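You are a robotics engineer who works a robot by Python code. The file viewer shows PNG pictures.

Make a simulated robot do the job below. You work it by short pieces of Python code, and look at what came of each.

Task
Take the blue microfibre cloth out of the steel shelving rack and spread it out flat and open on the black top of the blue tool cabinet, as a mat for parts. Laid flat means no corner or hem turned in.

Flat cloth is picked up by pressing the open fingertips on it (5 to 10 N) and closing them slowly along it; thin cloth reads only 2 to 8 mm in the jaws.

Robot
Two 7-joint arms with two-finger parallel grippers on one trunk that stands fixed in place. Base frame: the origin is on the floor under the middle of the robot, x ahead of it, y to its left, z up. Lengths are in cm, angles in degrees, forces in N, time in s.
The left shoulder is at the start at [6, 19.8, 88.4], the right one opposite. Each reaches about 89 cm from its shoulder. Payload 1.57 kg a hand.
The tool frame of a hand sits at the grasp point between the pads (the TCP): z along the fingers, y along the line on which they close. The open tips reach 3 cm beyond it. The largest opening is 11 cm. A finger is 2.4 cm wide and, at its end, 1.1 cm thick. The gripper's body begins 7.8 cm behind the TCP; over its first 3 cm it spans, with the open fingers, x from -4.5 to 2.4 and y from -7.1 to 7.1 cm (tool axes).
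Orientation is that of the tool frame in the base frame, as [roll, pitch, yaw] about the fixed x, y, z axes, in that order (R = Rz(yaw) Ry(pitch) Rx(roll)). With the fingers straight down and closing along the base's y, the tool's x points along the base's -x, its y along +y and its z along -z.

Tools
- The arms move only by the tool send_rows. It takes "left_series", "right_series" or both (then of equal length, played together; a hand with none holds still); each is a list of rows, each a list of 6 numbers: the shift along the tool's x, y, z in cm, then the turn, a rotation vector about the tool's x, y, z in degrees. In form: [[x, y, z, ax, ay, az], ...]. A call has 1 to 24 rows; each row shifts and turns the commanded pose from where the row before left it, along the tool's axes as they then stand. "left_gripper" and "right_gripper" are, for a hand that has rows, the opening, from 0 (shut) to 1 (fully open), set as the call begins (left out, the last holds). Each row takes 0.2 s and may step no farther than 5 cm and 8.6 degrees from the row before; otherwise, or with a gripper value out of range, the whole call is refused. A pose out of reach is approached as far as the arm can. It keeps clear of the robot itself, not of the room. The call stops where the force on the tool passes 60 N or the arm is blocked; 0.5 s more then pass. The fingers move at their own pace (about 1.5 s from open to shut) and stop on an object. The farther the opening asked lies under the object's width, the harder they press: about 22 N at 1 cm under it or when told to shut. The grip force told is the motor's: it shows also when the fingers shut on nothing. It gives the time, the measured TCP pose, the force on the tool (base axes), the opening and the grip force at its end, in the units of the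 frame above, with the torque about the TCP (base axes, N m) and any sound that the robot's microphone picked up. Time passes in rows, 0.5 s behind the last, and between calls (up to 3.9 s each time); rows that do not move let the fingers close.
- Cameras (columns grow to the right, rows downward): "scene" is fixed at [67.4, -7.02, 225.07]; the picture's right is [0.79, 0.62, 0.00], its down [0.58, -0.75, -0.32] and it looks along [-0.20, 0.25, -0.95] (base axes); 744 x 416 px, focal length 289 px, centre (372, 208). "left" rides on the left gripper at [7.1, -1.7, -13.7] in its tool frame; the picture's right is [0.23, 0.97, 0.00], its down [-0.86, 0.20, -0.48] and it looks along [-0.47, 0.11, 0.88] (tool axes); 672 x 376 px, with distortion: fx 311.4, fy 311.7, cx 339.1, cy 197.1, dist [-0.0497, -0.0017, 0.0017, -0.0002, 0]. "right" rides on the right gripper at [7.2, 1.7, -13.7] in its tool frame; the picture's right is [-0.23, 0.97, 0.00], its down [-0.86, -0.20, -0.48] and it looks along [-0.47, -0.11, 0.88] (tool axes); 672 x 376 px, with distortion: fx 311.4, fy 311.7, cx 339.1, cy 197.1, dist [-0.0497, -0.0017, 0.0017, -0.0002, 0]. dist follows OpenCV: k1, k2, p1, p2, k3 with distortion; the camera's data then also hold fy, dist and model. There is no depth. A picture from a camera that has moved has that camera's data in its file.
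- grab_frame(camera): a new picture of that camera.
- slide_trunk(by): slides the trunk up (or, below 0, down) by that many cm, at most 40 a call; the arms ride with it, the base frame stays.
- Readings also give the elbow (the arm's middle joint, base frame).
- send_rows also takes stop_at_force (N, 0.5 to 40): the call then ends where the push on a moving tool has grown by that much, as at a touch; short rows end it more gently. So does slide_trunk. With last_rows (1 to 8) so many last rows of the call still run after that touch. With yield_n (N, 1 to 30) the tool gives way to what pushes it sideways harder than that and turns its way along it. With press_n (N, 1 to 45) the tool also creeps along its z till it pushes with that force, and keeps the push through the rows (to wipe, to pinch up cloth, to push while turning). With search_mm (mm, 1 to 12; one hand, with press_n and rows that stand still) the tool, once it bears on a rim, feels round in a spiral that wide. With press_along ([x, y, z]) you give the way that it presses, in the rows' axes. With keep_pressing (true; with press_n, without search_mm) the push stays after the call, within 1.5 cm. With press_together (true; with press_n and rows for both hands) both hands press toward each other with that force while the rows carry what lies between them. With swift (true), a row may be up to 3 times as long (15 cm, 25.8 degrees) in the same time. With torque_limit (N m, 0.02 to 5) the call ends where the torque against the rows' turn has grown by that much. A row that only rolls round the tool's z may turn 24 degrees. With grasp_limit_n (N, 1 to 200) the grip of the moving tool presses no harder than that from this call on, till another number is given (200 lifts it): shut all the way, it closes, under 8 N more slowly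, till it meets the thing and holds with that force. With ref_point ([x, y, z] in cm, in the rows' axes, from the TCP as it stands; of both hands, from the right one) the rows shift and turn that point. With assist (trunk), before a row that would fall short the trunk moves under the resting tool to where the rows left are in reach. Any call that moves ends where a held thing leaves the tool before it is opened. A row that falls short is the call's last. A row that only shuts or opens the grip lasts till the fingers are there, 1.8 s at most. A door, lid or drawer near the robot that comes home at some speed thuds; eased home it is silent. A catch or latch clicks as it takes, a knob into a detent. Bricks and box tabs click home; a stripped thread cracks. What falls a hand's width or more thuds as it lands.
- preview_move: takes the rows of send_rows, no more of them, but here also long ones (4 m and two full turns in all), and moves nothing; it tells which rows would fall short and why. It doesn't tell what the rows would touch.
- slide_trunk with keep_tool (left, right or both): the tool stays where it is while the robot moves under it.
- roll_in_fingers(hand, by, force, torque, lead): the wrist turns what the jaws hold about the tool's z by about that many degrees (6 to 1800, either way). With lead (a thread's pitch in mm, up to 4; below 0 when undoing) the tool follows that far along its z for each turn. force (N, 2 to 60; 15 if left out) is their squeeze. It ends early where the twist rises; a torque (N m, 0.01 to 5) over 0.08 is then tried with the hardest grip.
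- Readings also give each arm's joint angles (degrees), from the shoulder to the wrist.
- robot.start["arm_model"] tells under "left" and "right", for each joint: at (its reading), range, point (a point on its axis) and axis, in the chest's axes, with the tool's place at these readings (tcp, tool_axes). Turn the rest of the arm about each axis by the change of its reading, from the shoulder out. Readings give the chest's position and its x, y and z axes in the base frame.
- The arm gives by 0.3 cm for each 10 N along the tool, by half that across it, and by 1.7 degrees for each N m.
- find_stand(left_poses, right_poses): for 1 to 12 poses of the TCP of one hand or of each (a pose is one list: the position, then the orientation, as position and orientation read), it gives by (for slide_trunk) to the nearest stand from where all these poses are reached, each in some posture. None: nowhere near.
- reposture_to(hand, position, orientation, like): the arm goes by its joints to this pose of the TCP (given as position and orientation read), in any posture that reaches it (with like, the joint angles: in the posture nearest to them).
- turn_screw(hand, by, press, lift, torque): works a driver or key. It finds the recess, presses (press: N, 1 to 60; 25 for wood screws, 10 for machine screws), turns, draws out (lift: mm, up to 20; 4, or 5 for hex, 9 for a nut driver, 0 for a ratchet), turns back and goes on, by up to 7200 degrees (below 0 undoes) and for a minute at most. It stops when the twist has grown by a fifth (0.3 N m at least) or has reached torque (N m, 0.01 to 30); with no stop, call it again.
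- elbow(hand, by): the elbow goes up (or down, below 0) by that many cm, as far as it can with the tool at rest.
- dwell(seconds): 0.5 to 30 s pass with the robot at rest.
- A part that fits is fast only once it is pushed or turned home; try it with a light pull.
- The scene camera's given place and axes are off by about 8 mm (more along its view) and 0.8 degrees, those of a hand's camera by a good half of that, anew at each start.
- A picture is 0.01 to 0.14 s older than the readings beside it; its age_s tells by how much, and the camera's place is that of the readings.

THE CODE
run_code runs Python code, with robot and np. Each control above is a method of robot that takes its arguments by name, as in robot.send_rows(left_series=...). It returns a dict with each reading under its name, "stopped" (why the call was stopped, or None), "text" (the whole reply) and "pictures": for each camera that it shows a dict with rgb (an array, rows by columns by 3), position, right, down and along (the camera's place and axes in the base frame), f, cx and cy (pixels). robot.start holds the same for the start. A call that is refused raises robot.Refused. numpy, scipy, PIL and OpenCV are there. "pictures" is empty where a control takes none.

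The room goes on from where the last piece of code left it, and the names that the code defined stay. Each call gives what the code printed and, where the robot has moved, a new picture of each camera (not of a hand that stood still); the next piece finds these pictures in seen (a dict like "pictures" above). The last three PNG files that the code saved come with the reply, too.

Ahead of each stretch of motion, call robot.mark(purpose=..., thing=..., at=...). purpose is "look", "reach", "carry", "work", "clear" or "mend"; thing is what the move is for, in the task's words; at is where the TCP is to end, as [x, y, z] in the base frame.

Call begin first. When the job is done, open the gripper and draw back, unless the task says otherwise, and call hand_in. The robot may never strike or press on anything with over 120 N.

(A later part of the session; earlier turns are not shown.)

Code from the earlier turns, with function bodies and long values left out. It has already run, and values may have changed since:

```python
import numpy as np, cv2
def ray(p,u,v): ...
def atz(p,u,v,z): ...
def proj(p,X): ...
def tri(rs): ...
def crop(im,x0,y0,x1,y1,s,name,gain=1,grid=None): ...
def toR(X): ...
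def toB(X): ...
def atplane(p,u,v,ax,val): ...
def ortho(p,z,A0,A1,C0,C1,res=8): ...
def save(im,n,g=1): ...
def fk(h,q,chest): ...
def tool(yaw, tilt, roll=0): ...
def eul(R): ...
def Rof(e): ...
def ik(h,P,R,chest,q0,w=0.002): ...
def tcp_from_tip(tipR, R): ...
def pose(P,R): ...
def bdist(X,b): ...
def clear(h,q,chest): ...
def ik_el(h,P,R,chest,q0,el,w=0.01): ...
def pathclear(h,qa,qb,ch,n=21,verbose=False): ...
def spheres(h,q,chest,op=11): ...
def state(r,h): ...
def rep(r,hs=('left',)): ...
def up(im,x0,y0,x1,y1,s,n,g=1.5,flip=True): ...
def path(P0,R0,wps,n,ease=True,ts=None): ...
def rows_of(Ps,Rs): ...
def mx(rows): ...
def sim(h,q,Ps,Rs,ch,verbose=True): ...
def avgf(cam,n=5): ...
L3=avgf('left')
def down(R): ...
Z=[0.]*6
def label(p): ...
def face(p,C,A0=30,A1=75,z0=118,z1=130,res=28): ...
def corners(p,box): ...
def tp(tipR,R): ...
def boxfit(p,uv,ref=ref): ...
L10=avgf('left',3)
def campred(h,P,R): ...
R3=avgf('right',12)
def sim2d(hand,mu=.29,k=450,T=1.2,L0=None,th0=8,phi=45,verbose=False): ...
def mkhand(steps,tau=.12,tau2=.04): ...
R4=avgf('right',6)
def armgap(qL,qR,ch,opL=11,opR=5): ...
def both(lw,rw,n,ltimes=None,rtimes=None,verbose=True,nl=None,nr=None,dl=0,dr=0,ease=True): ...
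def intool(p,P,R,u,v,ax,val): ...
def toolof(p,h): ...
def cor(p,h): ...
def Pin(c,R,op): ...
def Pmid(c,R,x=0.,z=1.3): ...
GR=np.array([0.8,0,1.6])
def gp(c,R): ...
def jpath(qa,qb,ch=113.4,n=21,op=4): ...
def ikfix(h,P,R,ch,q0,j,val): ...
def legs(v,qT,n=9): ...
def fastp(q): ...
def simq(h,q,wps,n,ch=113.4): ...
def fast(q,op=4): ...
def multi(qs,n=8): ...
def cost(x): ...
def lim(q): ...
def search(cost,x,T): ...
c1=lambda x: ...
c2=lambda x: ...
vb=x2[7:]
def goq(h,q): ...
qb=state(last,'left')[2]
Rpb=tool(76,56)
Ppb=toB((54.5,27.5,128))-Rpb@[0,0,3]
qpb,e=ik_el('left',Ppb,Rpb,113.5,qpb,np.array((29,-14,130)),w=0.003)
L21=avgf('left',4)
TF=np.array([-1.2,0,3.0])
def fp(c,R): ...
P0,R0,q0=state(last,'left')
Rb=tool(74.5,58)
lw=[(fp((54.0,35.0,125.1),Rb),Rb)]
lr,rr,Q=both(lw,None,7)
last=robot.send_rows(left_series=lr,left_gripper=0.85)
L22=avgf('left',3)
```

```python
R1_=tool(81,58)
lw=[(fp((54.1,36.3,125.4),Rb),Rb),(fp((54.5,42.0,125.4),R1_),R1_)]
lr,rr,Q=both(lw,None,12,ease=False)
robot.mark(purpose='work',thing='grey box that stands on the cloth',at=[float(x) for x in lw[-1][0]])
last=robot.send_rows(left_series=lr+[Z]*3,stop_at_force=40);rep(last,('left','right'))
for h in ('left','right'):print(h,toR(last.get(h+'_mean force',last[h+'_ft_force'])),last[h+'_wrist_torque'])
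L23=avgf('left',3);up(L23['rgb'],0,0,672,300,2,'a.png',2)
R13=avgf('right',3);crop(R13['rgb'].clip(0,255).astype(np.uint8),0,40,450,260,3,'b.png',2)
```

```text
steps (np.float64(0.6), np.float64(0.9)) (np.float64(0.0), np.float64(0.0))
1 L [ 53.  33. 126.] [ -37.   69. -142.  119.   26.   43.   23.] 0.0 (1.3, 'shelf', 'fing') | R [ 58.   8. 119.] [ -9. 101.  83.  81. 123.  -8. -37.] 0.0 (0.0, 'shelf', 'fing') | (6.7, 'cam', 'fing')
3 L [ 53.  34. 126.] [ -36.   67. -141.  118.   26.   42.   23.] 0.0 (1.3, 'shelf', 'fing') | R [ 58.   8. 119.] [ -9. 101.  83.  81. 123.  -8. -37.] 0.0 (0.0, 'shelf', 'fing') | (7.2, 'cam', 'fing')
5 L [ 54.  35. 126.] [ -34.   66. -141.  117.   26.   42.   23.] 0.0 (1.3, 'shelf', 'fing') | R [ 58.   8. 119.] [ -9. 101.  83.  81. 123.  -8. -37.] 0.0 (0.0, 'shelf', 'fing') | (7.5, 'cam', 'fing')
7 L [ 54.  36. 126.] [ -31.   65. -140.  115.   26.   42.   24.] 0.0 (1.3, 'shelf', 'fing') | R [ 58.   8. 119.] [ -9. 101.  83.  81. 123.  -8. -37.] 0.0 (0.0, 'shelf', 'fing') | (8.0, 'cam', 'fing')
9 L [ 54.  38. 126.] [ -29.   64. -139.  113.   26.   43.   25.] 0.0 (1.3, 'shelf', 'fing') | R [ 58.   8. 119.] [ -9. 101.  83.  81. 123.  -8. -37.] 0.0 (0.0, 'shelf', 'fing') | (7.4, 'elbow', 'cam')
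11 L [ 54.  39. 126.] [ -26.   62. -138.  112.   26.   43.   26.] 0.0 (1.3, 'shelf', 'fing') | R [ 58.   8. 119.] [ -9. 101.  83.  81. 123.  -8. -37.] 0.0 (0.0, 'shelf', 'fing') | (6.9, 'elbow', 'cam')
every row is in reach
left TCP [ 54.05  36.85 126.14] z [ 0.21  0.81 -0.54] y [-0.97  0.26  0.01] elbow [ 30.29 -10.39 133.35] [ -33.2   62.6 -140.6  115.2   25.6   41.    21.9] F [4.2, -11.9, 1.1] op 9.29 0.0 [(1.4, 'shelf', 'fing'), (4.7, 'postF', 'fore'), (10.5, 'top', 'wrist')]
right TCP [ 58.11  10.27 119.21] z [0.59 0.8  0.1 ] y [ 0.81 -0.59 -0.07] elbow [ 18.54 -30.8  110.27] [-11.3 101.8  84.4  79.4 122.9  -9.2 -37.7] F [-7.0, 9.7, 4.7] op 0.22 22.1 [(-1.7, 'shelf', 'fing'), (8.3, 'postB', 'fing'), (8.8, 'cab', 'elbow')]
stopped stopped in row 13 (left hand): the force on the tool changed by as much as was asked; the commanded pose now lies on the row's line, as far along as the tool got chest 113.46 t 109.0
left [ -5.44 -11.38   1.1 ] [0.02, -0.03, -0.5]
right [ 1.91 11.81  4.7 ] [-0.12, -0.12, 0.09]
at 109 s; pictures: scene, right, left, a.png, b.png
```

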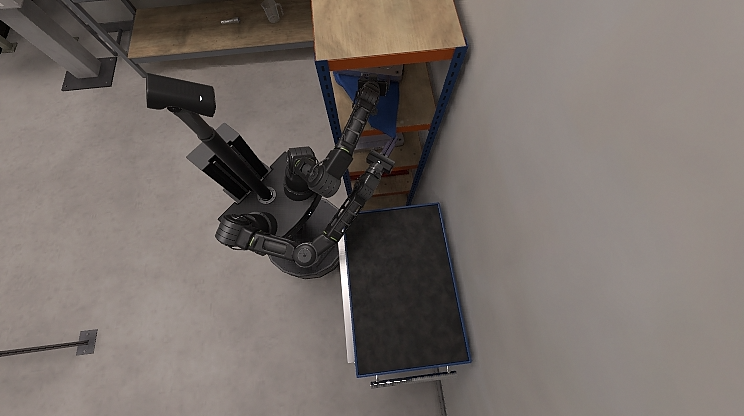

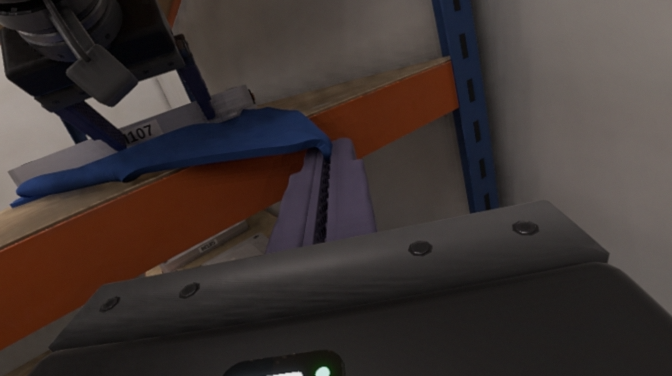

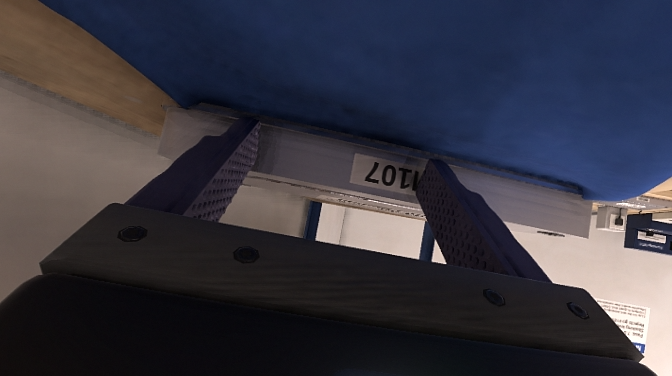

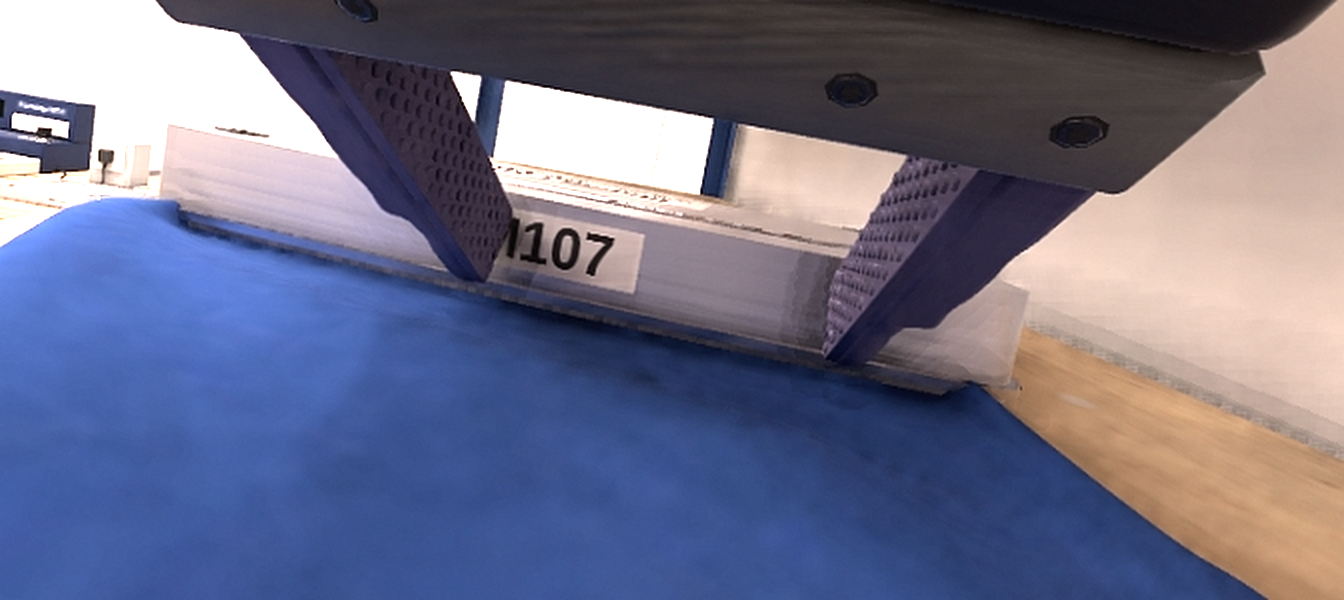

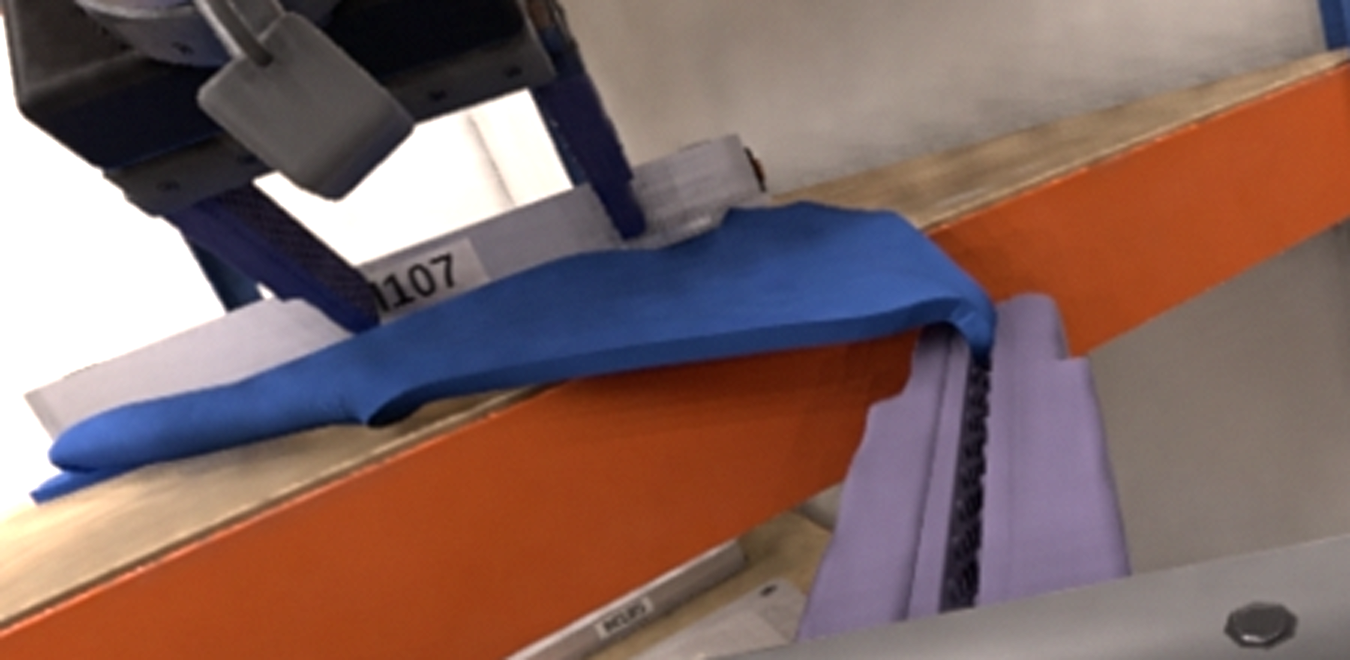

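```python
pl=avgf('left',3); pr=avgf('right',3); ps=avgf('scene',6)
from PIL import Image
Image.fromarray(np.clip(pl['rgb'],0,255).astype(np.uint8)).resize((1344,752),Image.LANCZOS).save('l.png')
Image.fromarray(np.clip(pr['rgb'],0,255).astype(np.uint8)).resize((1344,752),Image.LANCZOS).save('r.png')
Image.fromarray(np.clip(ps['rgb'],0,255).astype(np.uint8)).resize((1488,832),Image.LANCZOS).save('s.png')
print(last['text'])
import inspect
```

```text
t: 109.0
left_position: [12.16, 64.28, 126.14]
left_orientation: [179.1, 57.2, -60.6]
left_ft_force: [4.2, -11.9, 1.1]
left_wrist_torque: [0.02, -0.03, -0.5]
left_opening: 9.29
left_finger_force: 0.0
left_joint angles: [-33.2, 62.6, -140.6, 115.2, 25.6, 41.0, 21.9]
left_elbow: [28.77, 14.07, 133.35]
right_position: [33.83, 48.35, 119.21]
right_orientation: [-37.0, -83.0, -44.3]
right_ft_force: [-7.0, 9.7, 4.7]
right_wrist_torque: [-0.12, -0.12, 0.09]
right_opening: 0.22
right_finger_force: 22.1
right_joint angles: [-11.3, 101.8, 84.4, 79.4, 122.9, -9.2, -37.7]
right_elbow: [34.89, -8.67, 110.27]
left joints allow a turn about the tool's z of: [250.0, -80.0]
trunk travel left (down, up): [-58.2, 0.8]
chest position: [0.1, 0.02, 113.46]
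chest axes: [[1.0, 0.0007, -0.0012], [-0.0007, 1.0, -0.0008], [0.0012, 0.0008, 1.0]]
stopped in row 13 (left hand): the force on the tool changed by as much as was asked; the commanded pose now lies on the row's line, as far along as the tool got
at 109 s; pictures: l.png, r.png, s.png
```

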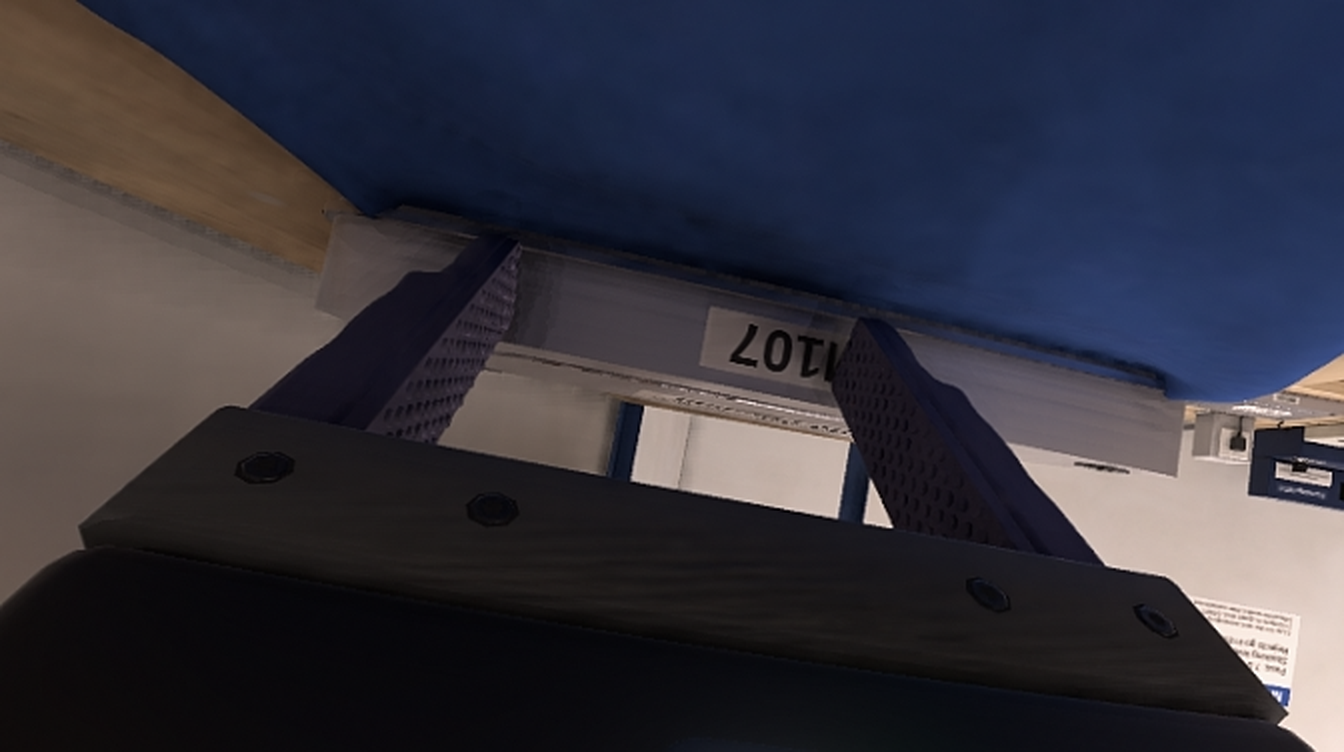

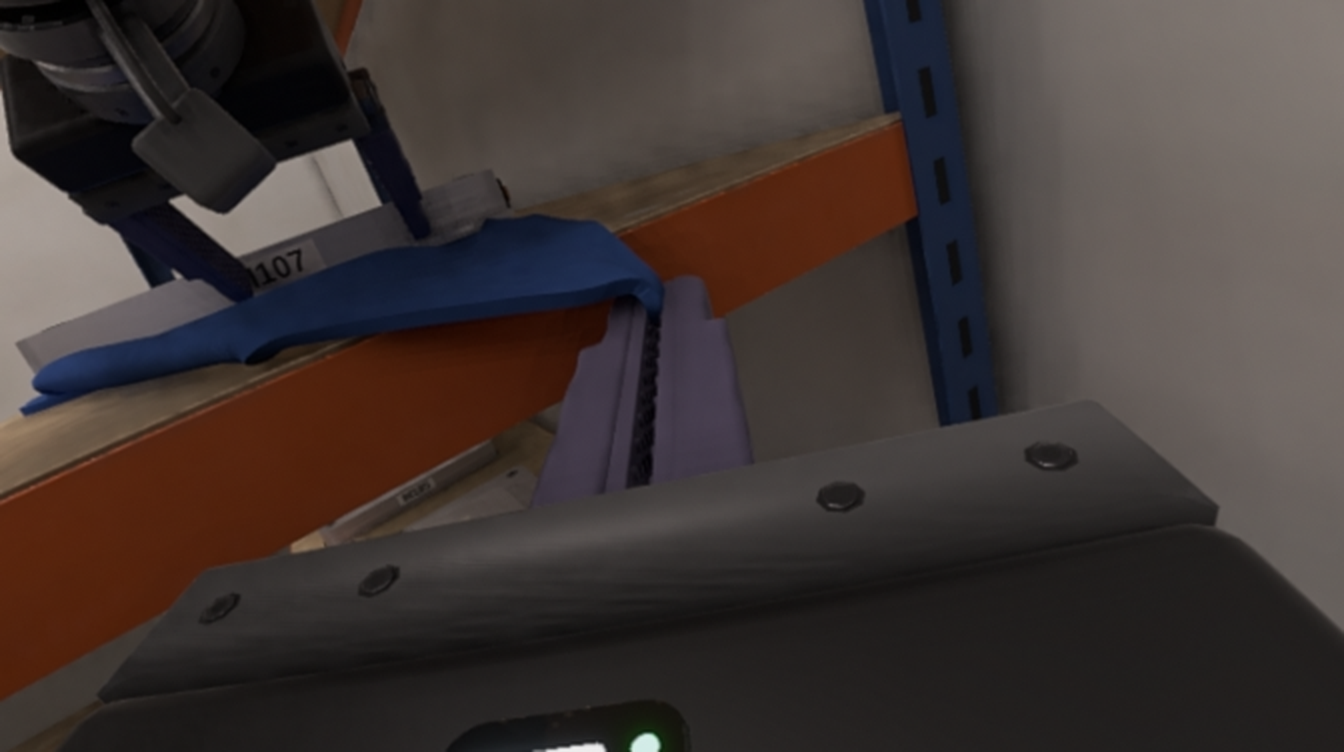

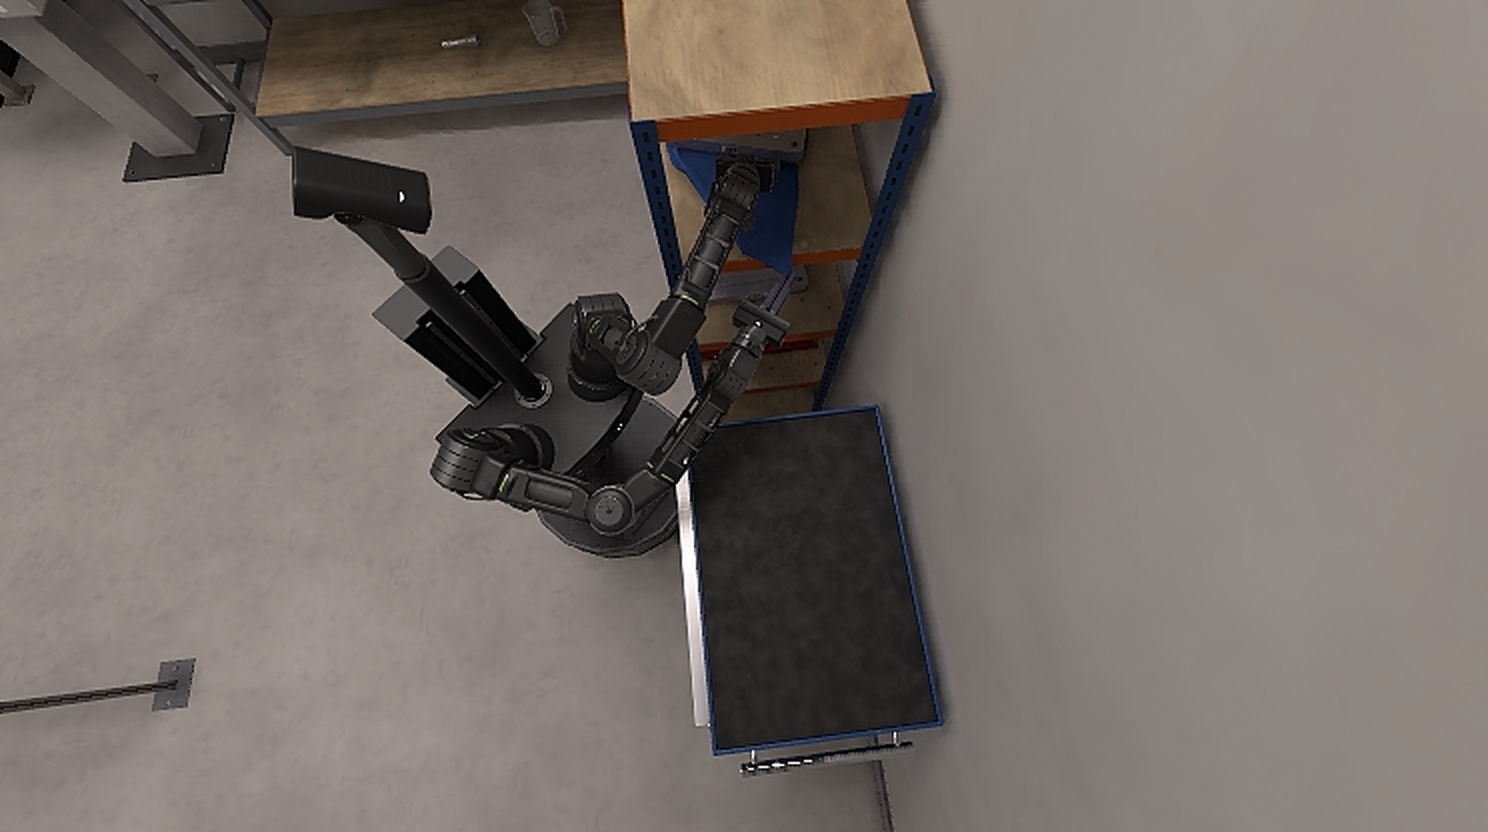

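```python
pl=avgf('left',10)
im=np.clip(pl['rgb'].astype(float)*1.9,0,255).astype(np.uint8)[::-1,::-1]
a=im[130:290,40:300]; b=im[170:330,290:550]
Image.fromarray(np.ascontiguousarray(a)).resize((1300,800),Image.BICUBIC).save('a.png')
Image.fromarray(np.ascontiguousarray(b)).resize((1300,800),Image.BICUBIC).save('b.png')
pr=avgf('right',10)
im=np.clip(pr['rgb'].astype(float)*1.6,0,255).astype(np.uint8)
Image.fromarray(np.ascontiguousarray(im[60:230,0:380])).resize((1520,680),Image.BICUBIC).save('c.png')
```

```text
at 109 s; pictures: a.png, b.png, c.png
```

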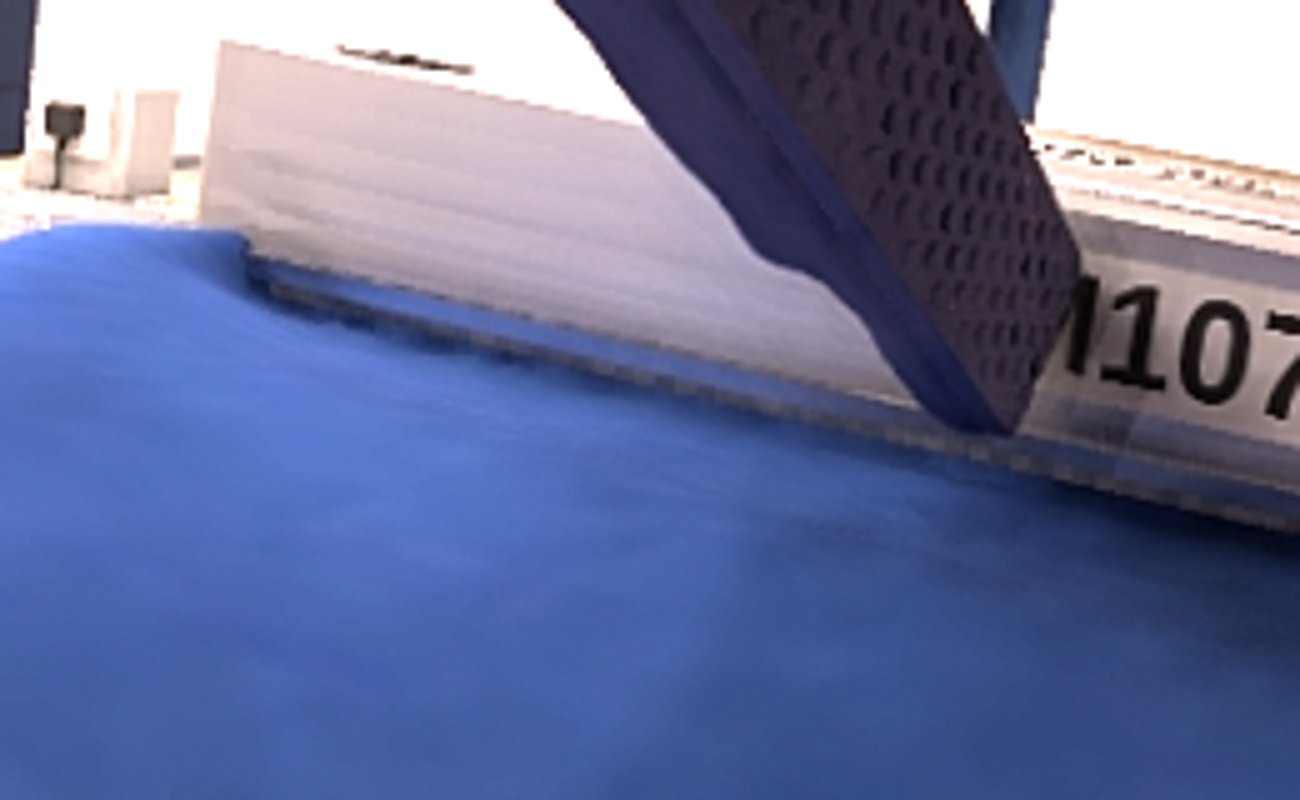

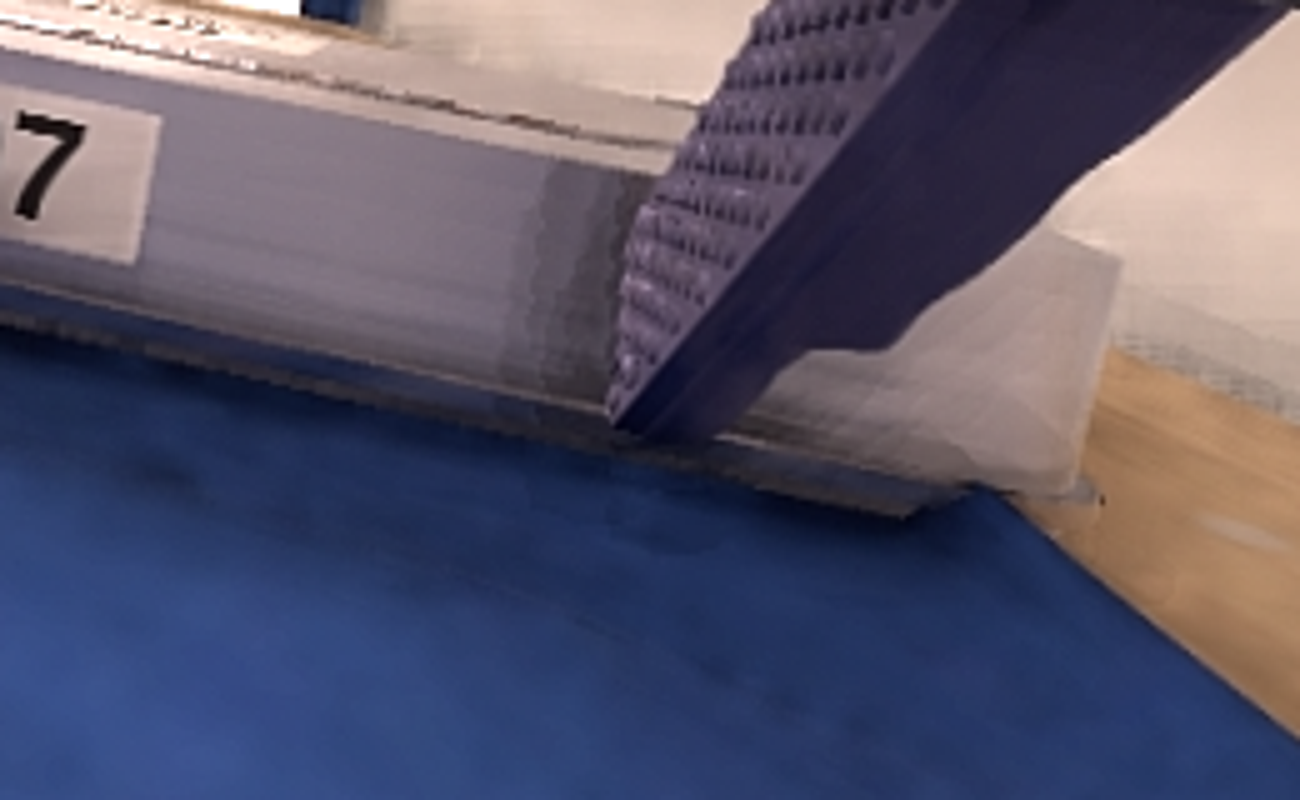

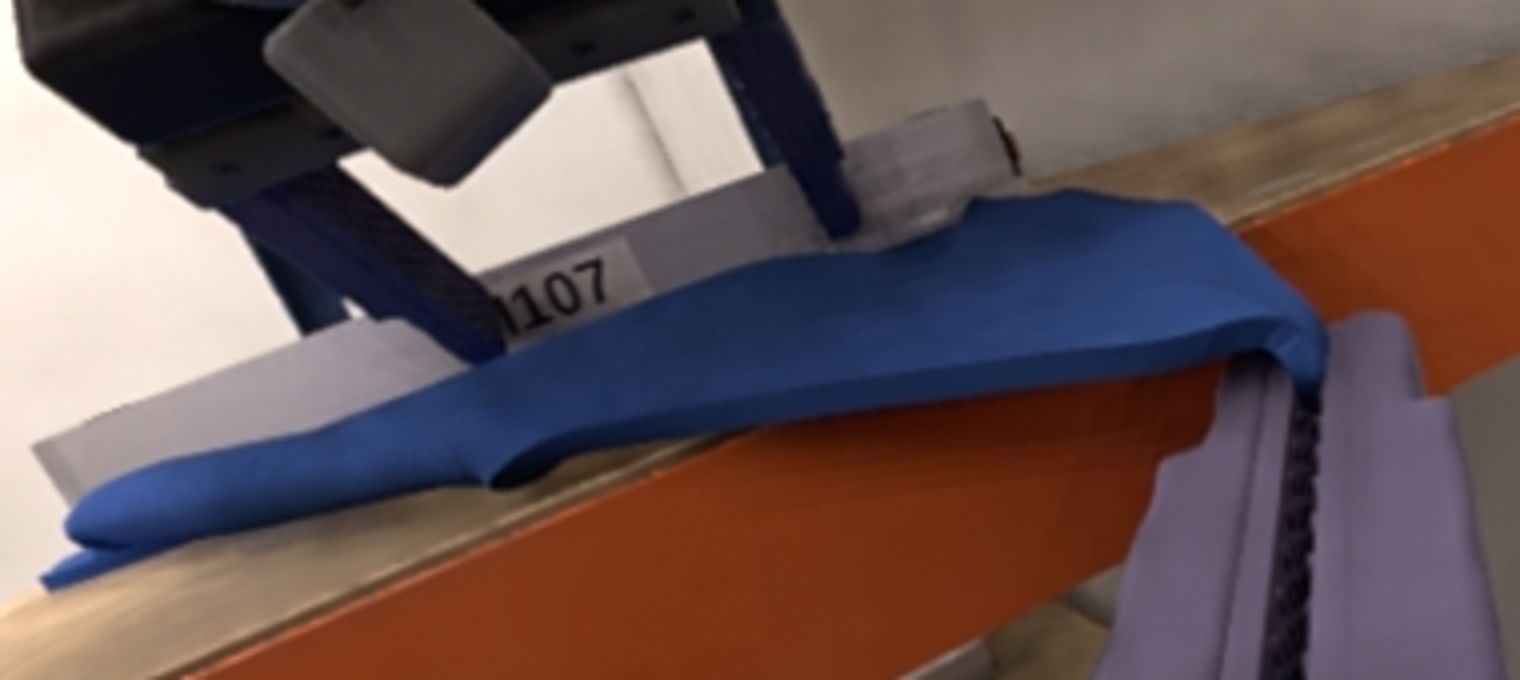

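```python
PL,RL,qL=state(last,'left');PR,RR,qR=state(last,'right')
print(toR(PR+RR@GR), toR(PL+RL@TF))
l,r,Q=both([(PL+np.array([0,0,0.7]),RL)],[(toB(np.array([62.0,1.0,120.5])),RR)],16,dl=6,nl=8,ease=False)
for q,e,P in Q['right'][::3]: print(toR(fk('right',q,113.46)[2]) if False else '', q.round(0))
```

```text
[ 59.06  11.45 120.16] [ 54.86  39.92 125.52]
steps (np.float64(0.1), np.float64(0.0)) (np.float64(0.6), np.float64(0.0))
1 L [ 54.  37. 126.] [ -33.   62. -140.  115.   26.   41.   22.] 0.0 (1.4, 'shelf', 'fing') | R [ 59.   9. 119.] [-11. 104.  87.  78. 123. -12. -40.] 0.0 (-0.7, 'shelf', 'fing') | (7.9, 'cam', 'fing')
3 L [ 54.  37. 126.] [ -33.   62. -140.  115.   26.   41.   22.] 0.0 (1.4, 'shelf', 'fing') | R [ 59.   8. 120.] [-10. 105.  89.  77. 123. -15. -42.] 0.0 (0.5, 'shelf', 'fing') | (8.7, 'cam', 'fing')
5 L [ 54.  37. 126.] [ -33.   62. -140.  115.   26.   41.   22.] 0.0 (1.4, 'shelf', 'fing') | R [ 60.   7. 120.] [-10. 105.  91.  75. 124. -17. -44.] 0.0 (1.6, 'shelf', 'fing') | (9.7, 'cam', 'fing')
7 L [ 54.  37. 126.] [ -33.   62. -141.  115.   25.   41.   22.] 0.0 (1.6, 'shelf', 'fing') | R [ 60.   6. 120.] [ -9. 106.  92.  74. 125. -19. -46.] 0.0 (2.8, 'shelf', 'fing') | (10.7, 'elbow', 'cam')
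9 L [ 54.  37. 126.] [ -33.   62. -141.  114.   25.   41.   22.] 0.0 (1.8, 'shelf', 'fing') | R [ 61.   4. 120.] [ -9. 107.  94.  73. 125. -21. -47.] 0.0 (3.9, 'shelf', 'fing') | (11.4, 'elbow', 'cam')
11 L [ 54.  37. 127.] [ -33.   62. -141.  114.   25.   42.   22.] 0.0 (1.9, 'shelf', 'fing') | R [ 61.   3. 120.] [ -9. 107.  95.  71. 126. -24. -49.] 0.0 (5.1, 'shelf', 'fing') | (12.1, 'elbow', 'cam')
13 L [ 54.  37. 127.] [ -33.   62. -141.  114.   25.   42.   22.] 0.0 (2.1, 'shelf', 'fing') | R [ 62.   2. 120.] [ -9. 107.  97.  69. 127. -26. -51.] 0.0 (6.3, 'shelf', 'fing') | (12.7, 'elbow', 'wrist')
15 L [ 54.  37. 127.] [ -33.   62. -141.  114.   25.   42.   22.] 0.0 (2.1, 'shelf', 'fing') | R [ 62.   1. 120.] [ -9. 107.  98.  67. 127. -28. -52.] 0.0 (6.9, 'cab', 'elbow') | (13.3, 'elbow', 'wrist')
every row is in reach
 [-11. 103.  86.  78. 123. -11. -39.]
 [-10. 105.  89.  77. 123. -15. -42.]
 [-10. 106.  91.  75. 124. -18. -45.]
 [ -9. 107.  94.  73. 125. -21. -47.]
 [ -9. 107.  96.  70. 126. -25. -50.]
 [ -9. 107.  98.  67. 127. -28. -52.]
at 109 s; pictures: scene
```

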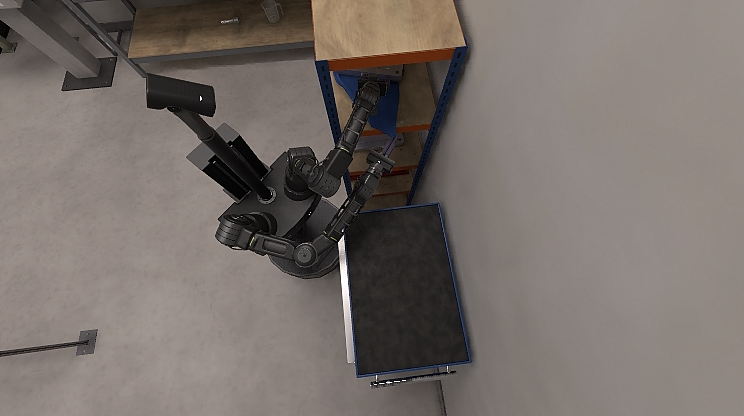

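```python
robot.mark(purpose='work',thing='blue microfibre cloth',at=[float(x) for x in toB(np.array([62.0,1.0,120.5]))])
last=robot.send_rows(left_series=l,right_series=r,stop_at_force=38)
rep(last,('left','right'));print(last['text'])
print('FL',toR(np.array(last['left_ft_force'])),'FR',toR(np.array(last['right_ft_force'])))
```

```text
left TCP [ 54.28  34.96 126.24] z [ 0.26  0.78 -0.57] y [-0.94  0.34  0.03] elbow [ 28.18 -10.57 134.44] [ -38.3   61.6 -142.5  115.7   25.    42.3   17.6] F [8.7, -16.3, -1.5] op 9.32 0.6 [(1.5, 'shelf', 'fing'), (4.0, 'postF', 'fore'), (9.5, 'top', 'wrist')]
right TCP [ 60.44   5.74 120.12] z [0.54 0.84 0.07] y [ 0.84 -0.54 -0.05] elbow [ 18.5  -29.63 108.63] [-12.2 107.2  97.2  68.5 125.4 -27.7 -50. ] F [-10.9, 9.9, 1.8] op 0.08 21.5 [(2.9, 'shelf', 'fing'), (7.4, 'cab', 'elbow'), (8.9, 'hand', 'elbow')]
stopped stopped in row 15 (right hand): the force on the tool changed by as much as was asked; the commanded pose now lies on the row's line, as far along as the tool got chest 113.46 t 113.3
t: 113.3
left_position: [13.66, 63.1, 126.24]
left_orientation: [176.7, 55.1, -67.6]
left_ft_force: [8.7, -16.3, -1.5]
left_wrist_torque: [-0.22, 0.0, -0.94]
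left_opening: 9.32
left_finger_force: 0.6
left_joint angles: [-38.3, 61.6, -142.5, 115.7, 25.0, 42.3, 17.6]
left_elbow: [27.4, 12.45, 134.44]
right_position: [38.68, 46.8, 120.12]
right_orientation: [-37.2, -85.2, -40.6]
right_ft_force: [-10.9, 9.9, 1.8]
right_wrist_torque: [-0.11, -0.13, 0.19]
right_opening: 0.08
right_finger_force: 21.5
right_joint angles: [-12.2, 107.2, 97.2, 68.5, 125.4, -27.7, -50.0]
right_elbow: [34.03, -7.87, 108.63]
left joints allow a turn about the tool's z of: [240.0, -170.0]
right joints allow a turn about the tool's z of: [240.0, -130.0]
trunk travel left (down, up): [-58.2, 0.8]
chest position: [0.15, -0.03, 113.46]
chest axes: [[1.0, -0.0007, -0.0013], [0.0007, 1.0, -0.0006], [0.0013, 0.0006, 1.0]]
stopped in row 15 (right hand): the force on the tool changed by as much as was asked; the commanded pose now lies on the row's line, as far along as the tool got
FL [ -5.37 -17.68  -1.5 ] FR [-0.71 14.71  1.8 ]
at 113 s; pictures: scene, right, left
```

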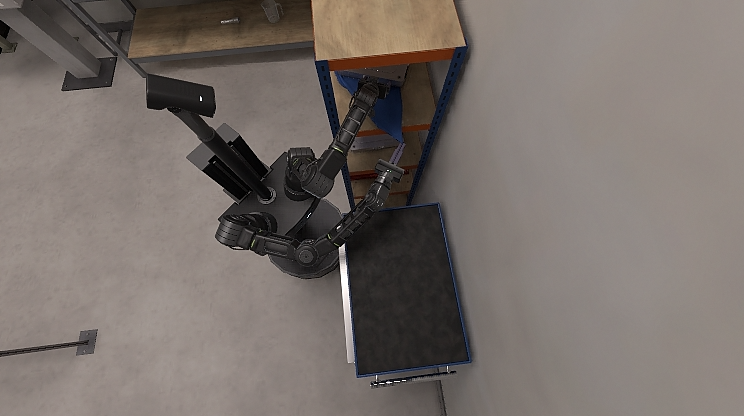

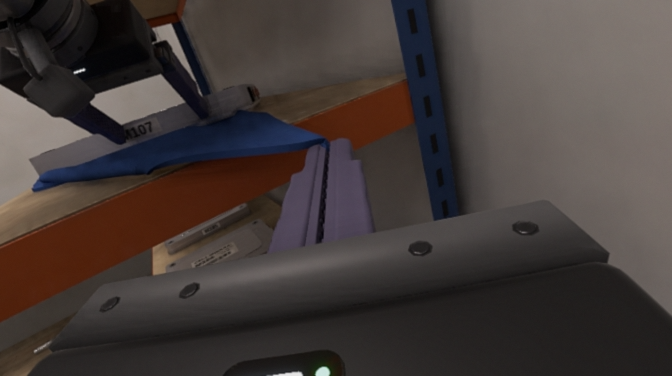

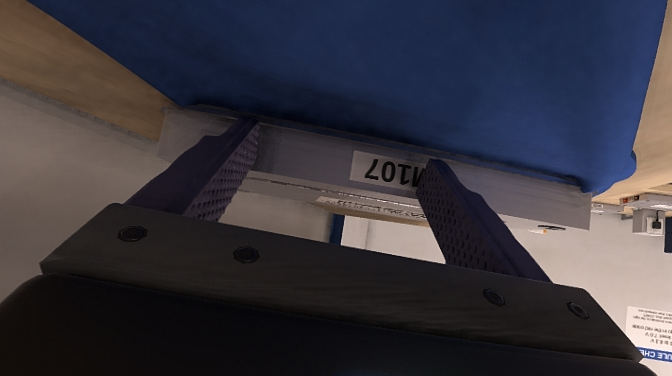

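```python
pics={k:v for k,v in globals().items() if isinstance(v,dict) and 'rgb' in v and not k.startswith('_')}
for k,v in pics.items(): print(k,v['rgb'].shape,toR(np.array(v['position'])),toR(np.array(v['along'])))
reps={k:v for k,v in globals().items() if isinstance(v,dict) and 'pictures' in v}
for k,v in reps.items(): print(k,v.get('t'),list(v['pictures']))
pl=avgf('left',10);pr=avgf('right',10);ps=avgf('scene',12)
def sv(im,name,s=4,g=1.):
    im=np.clip(im.astype(float)*g,0,255).astype(np.uint8)
    Image.fromarray(np.ascontiguousarray(im)).resize((int(im.shape[1]*s),int(im.shape[0]*s)),Image.BICUBIC).save(name)
sv(pr['rgb'][70:290,10:370],'a.png',4,1.6)
sv(ps['rgb'][55:175,315:445],'b.png',8,1.5)
sv(pl['rgb'][::-1,::-1][110:330,0:560],'c.png',2.8,1.7)
```

```text
sc (416, 744, 3) [ 42.7  -52.62 225.07] [ 0.04  0.32 -0.95]
L (376, 672, 3) [ 36.37   2.38 104.43] [ 0.41 -0.25 -0.88]
Rr (376, 672, 3) [ 12.84 -38.44 104.42] [ 0.25 -0.41 -0.88]
R2 (376, 672, 3) [ 39.23 -28.68 130.97] [0.62 0.76 0.21]
L1 (376, 672, 3) [ 36.29   2.62 129.44] [ 0.41 -0.25 -0.88]
R1 (376, 672, 3) [ 12.83 -38.32 129.4 ] [ 0.25 -0.41 -0.88]
sc1 (416, 744, 3) [ 42.7  -52.62 225.07] [ 0.04  0.32 -0.95]
L2 (376, 672, 3) [ 50.84  -3.1  135.29] [ 0.47  0.86 -0.2 ]
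L3 (376, 672, 3) [ 55.38   9.94 133.12] [ 0.43  0.86 -0.28]
L4 (376, 672, 3) [ 56.11  11.52 129.52] [ 0.44  0.86 -0.26]
L5 (376, 672, 3) [ 56.22  11.65 129.54] [ 0.43  0.86 -0.26]
L6 (376, 672, 3) [ 56.33  10.1  131.23] [ 0.43  0.86 -0.27]
L7 (376, 672, 3) [ 56.37   6.55 131.06] [ 0.42  0.86 -0.27]
L8 (376, 672, 3) [ 55.61  21.7  135.87] [0.25 0.88 0.4 ]
L9 (376, 672, 3) [ 56.27  24.83 140.28] [0.2  0.79 0.57]
s9 (416, 744, 3) [ 42.7  -52.62 225.07] [ 0.04  0.32 -0.95]
L10 (376, 672, 3) [ 60.    28.02 141.53] [0.08 0.58 0.81]
s10 (416, 744, 3) [ 42.7  -52.62 225.07] [ 0.04  0.32 -0.95]
L11 (376, 672, 3) [ 60.01  28.02 141.53] [0.08 0.58 0.81]
R3 (376, 672, 3) [ 39.24 -28.67 130.97] [0.62 0.76 0.2 ]
s11 (416, 744, 3) [ 42.7  -52.62 225.07] [ 0.04  0.32 -0.95]
R4 (376, 672, 3) [ 39.2  -28.86 130.91] [0.62 0.76 0.21]
s12 (416, 744, 3) [ 42.7  -52.62 225.07] [ 0.04  0.32 -0.95]
L12 (376, 672, 3) [ 54.79   3.46 132.58] [ 0.48  0.85 -0.21]
s13 (416, 744, 3) [ 42.7  -52.62 225.07] [ 0.04  0.32 -0.95]
R5 (376, 672, 3) [ 39.17 -28.74 130.89] [0.62 0.76 0.2 ]
L13 (376, 672, 3) [ 47.57  -1.85 128.94] [ 0.61  0.76 -0.21]
s14 (416, 744, 3) [ 42.7  -52.62 225.07] [ 0.04  0.32 -0.95]
R6 (376, 672, 3) [ 36.86 -19.89 114.27] [0.93 0.38 0.01]
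L14 (376, 672, 3) [ 47.91  -2.21 128.48] [ 0.61  0.76 -0.21]
L15 (376, 672, 3) [ 44.29  -5.04 142.59] [ 0.65  0.68 -0.34]
s15 (416, 744, 3) [ 42.7  -52.62 225.07] [ 0.04  0.32 -0.95]
R7 (376, 672, 3) [ 39.69  -2.62 112.17] [0.85 0.46 0.26]
L16 (376, 672, 3) [ 44.27  -4.96 142.61] [ 0.65  0.68 -0.34]
R8 (376, 672, 3) [ 42.5    2.53 116.8 ] [ 0.81  0.55 -0.18]
L17 (376, 672, 3) [ 44.31  -4.96 142.6 ] [ 0.65  0.68 -0.34]
R9 (376, 672, 3) [ 43.78   1.23 119.61] [ 0.82  0.54 -0.17]
L18 (376, 672, 3) [ 44.31  -4.98 142.62] [ 0.65  0.68 -0.34]
R10 (376, 672, 3) [ 43.91   3.22 118.84] [ 0.71  0.62 -0.34]
L19 (376, 672, 3) [ 44.3   -4.96 142.59] [ 0.65  0.68 -0.34]
cR (376, 672, 3) [ 44.12   3.12 118.05] [ 0.71  0.62 -0.34]
cL (376, 672, 3) [ 44.82  -4.71 143.09] [ 0.65  0.68 -0.34]
R11 (376, 672, 3) [ 43.86   3.34 121.29] [ 0.71  0.62 -0.34]
R12 (376, 672, 3) [ 43.99   3.39 121.35] [ 0.71  0.62 -0.34]
s16 (416, 744, 3) [ 42.7  -52.62 225.07] [ 0.04  0.32 -0.95]
L20 (376, 672, 3) [ 44.26  -4.96 142.61] [ 0.65  0.68 -0.34]
L21 (376, 672, 3) [ 51.79   9.96 131.35] [ 0.14  0.98 -0.11]
s17 (416, 744, 3) [ 42.7  -52.62 225.07] [ 0.04  0.32 -0.95]
L22 (376, 672, 3) [ 50.54  16.84 126.58] [ 0.15  0.99 -0.07]
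L23 (376, 672, 3) [ 51.86  21.57 127.46] [ 0.15  0.99 -0.08]
R13 (376, 672, 3) [ 51.45  -2.47 125.05] [ 0.43  0.82 -0.37]
pl (376, 672, 3) [ 51.86  21.57 127.46] [ 0.15  0.99 -0.08]
pr (376, 672, 3) [ 51.45  -2.47 125.05] [ 0.43  0.82 -0.37]
ps (416, 744, 3) [ 42.7  -52.62 225.07] [ 0.04  0.32 -0.95]
S 0.0 ['scene', 'right', 'left']
last 113.3 []
last2 39.6 []
at 113 s; pictures: a.png, b.png, c.png
```

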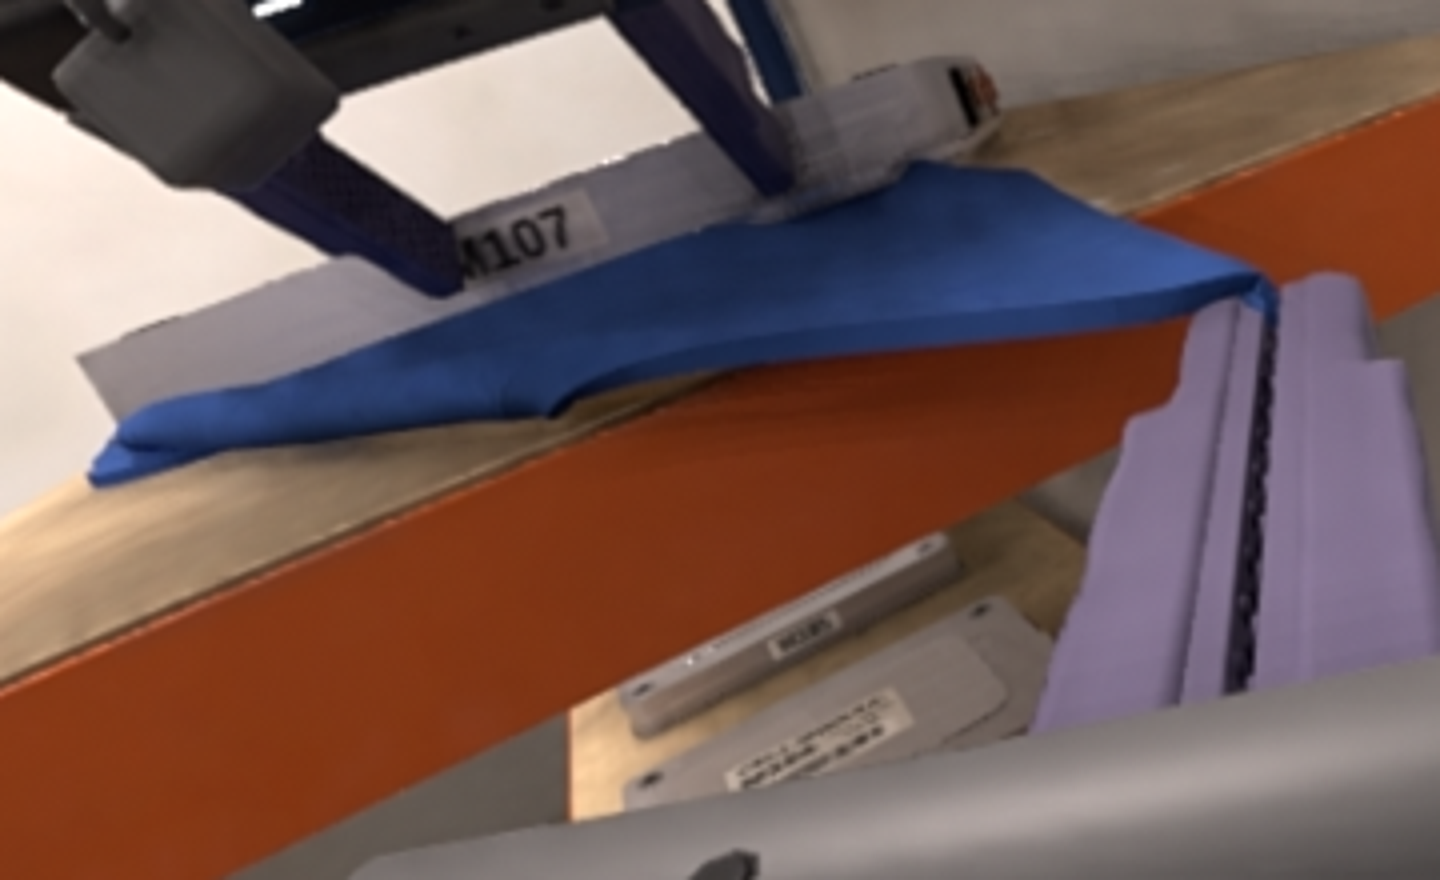

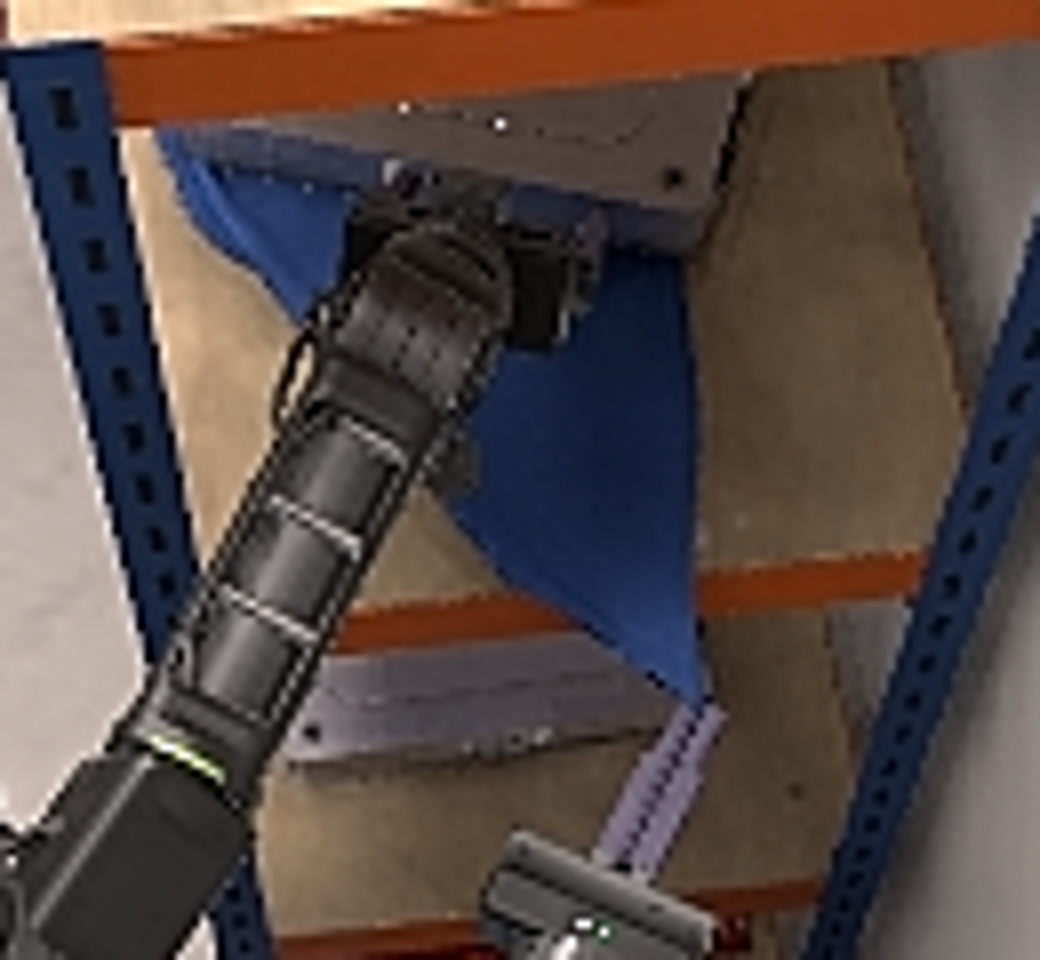

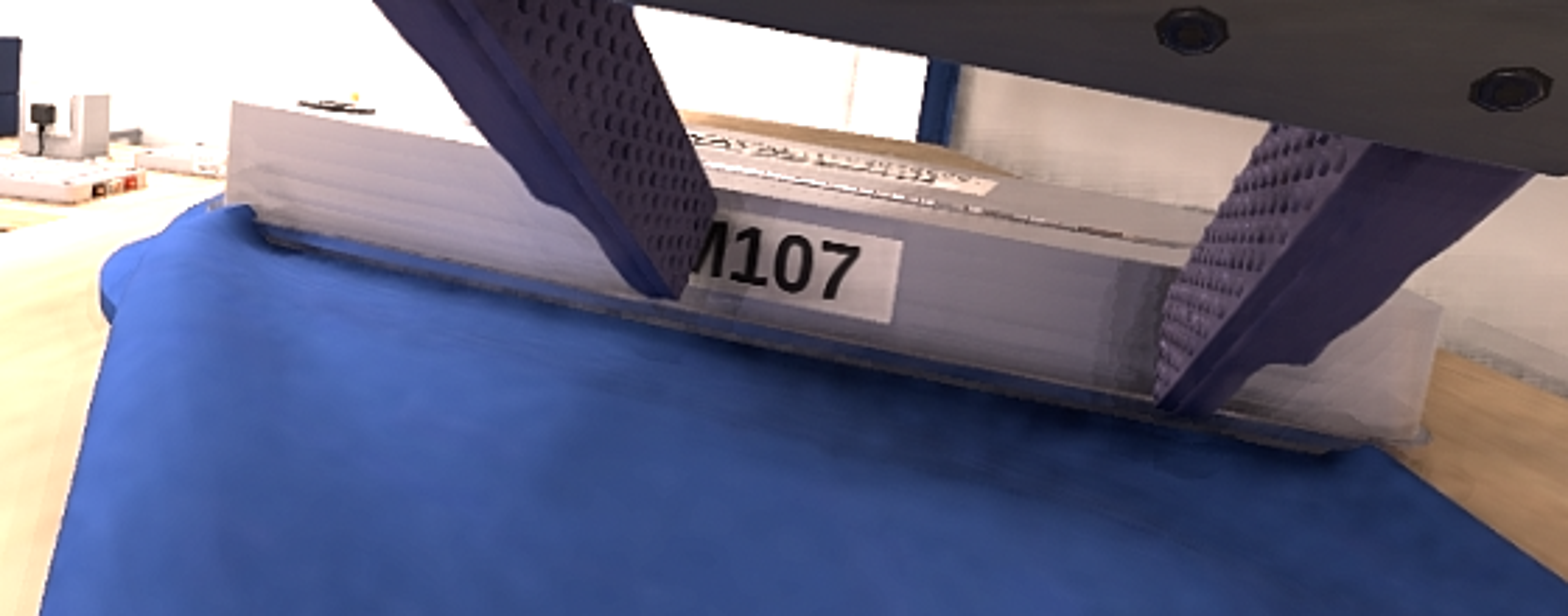

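```python
L24,R14,s18=pl,pr,ps
sv(L10['rgb'][::-1,::-1],'a.png',2.2,1.6)
sv(L3['rgb'][::-1,::-1],'b.png',2.2,1.4)
for k in ('R3','R4'):
    p=globals()[k];print(k,proj(p,toB(np.array([[39,48,123],[68,48,123]]))))
sv(np.vstack([R3['rgb'],R4['rgb']]),'c.png',2,1.3)
```

```text
R3 [[566.36  37.52]
 [423.49  77.13]]
R4 [[566.29  37.55]
 [423.76  77.07]]
at 113 s; pictures: a.png, b.png, c.png
```

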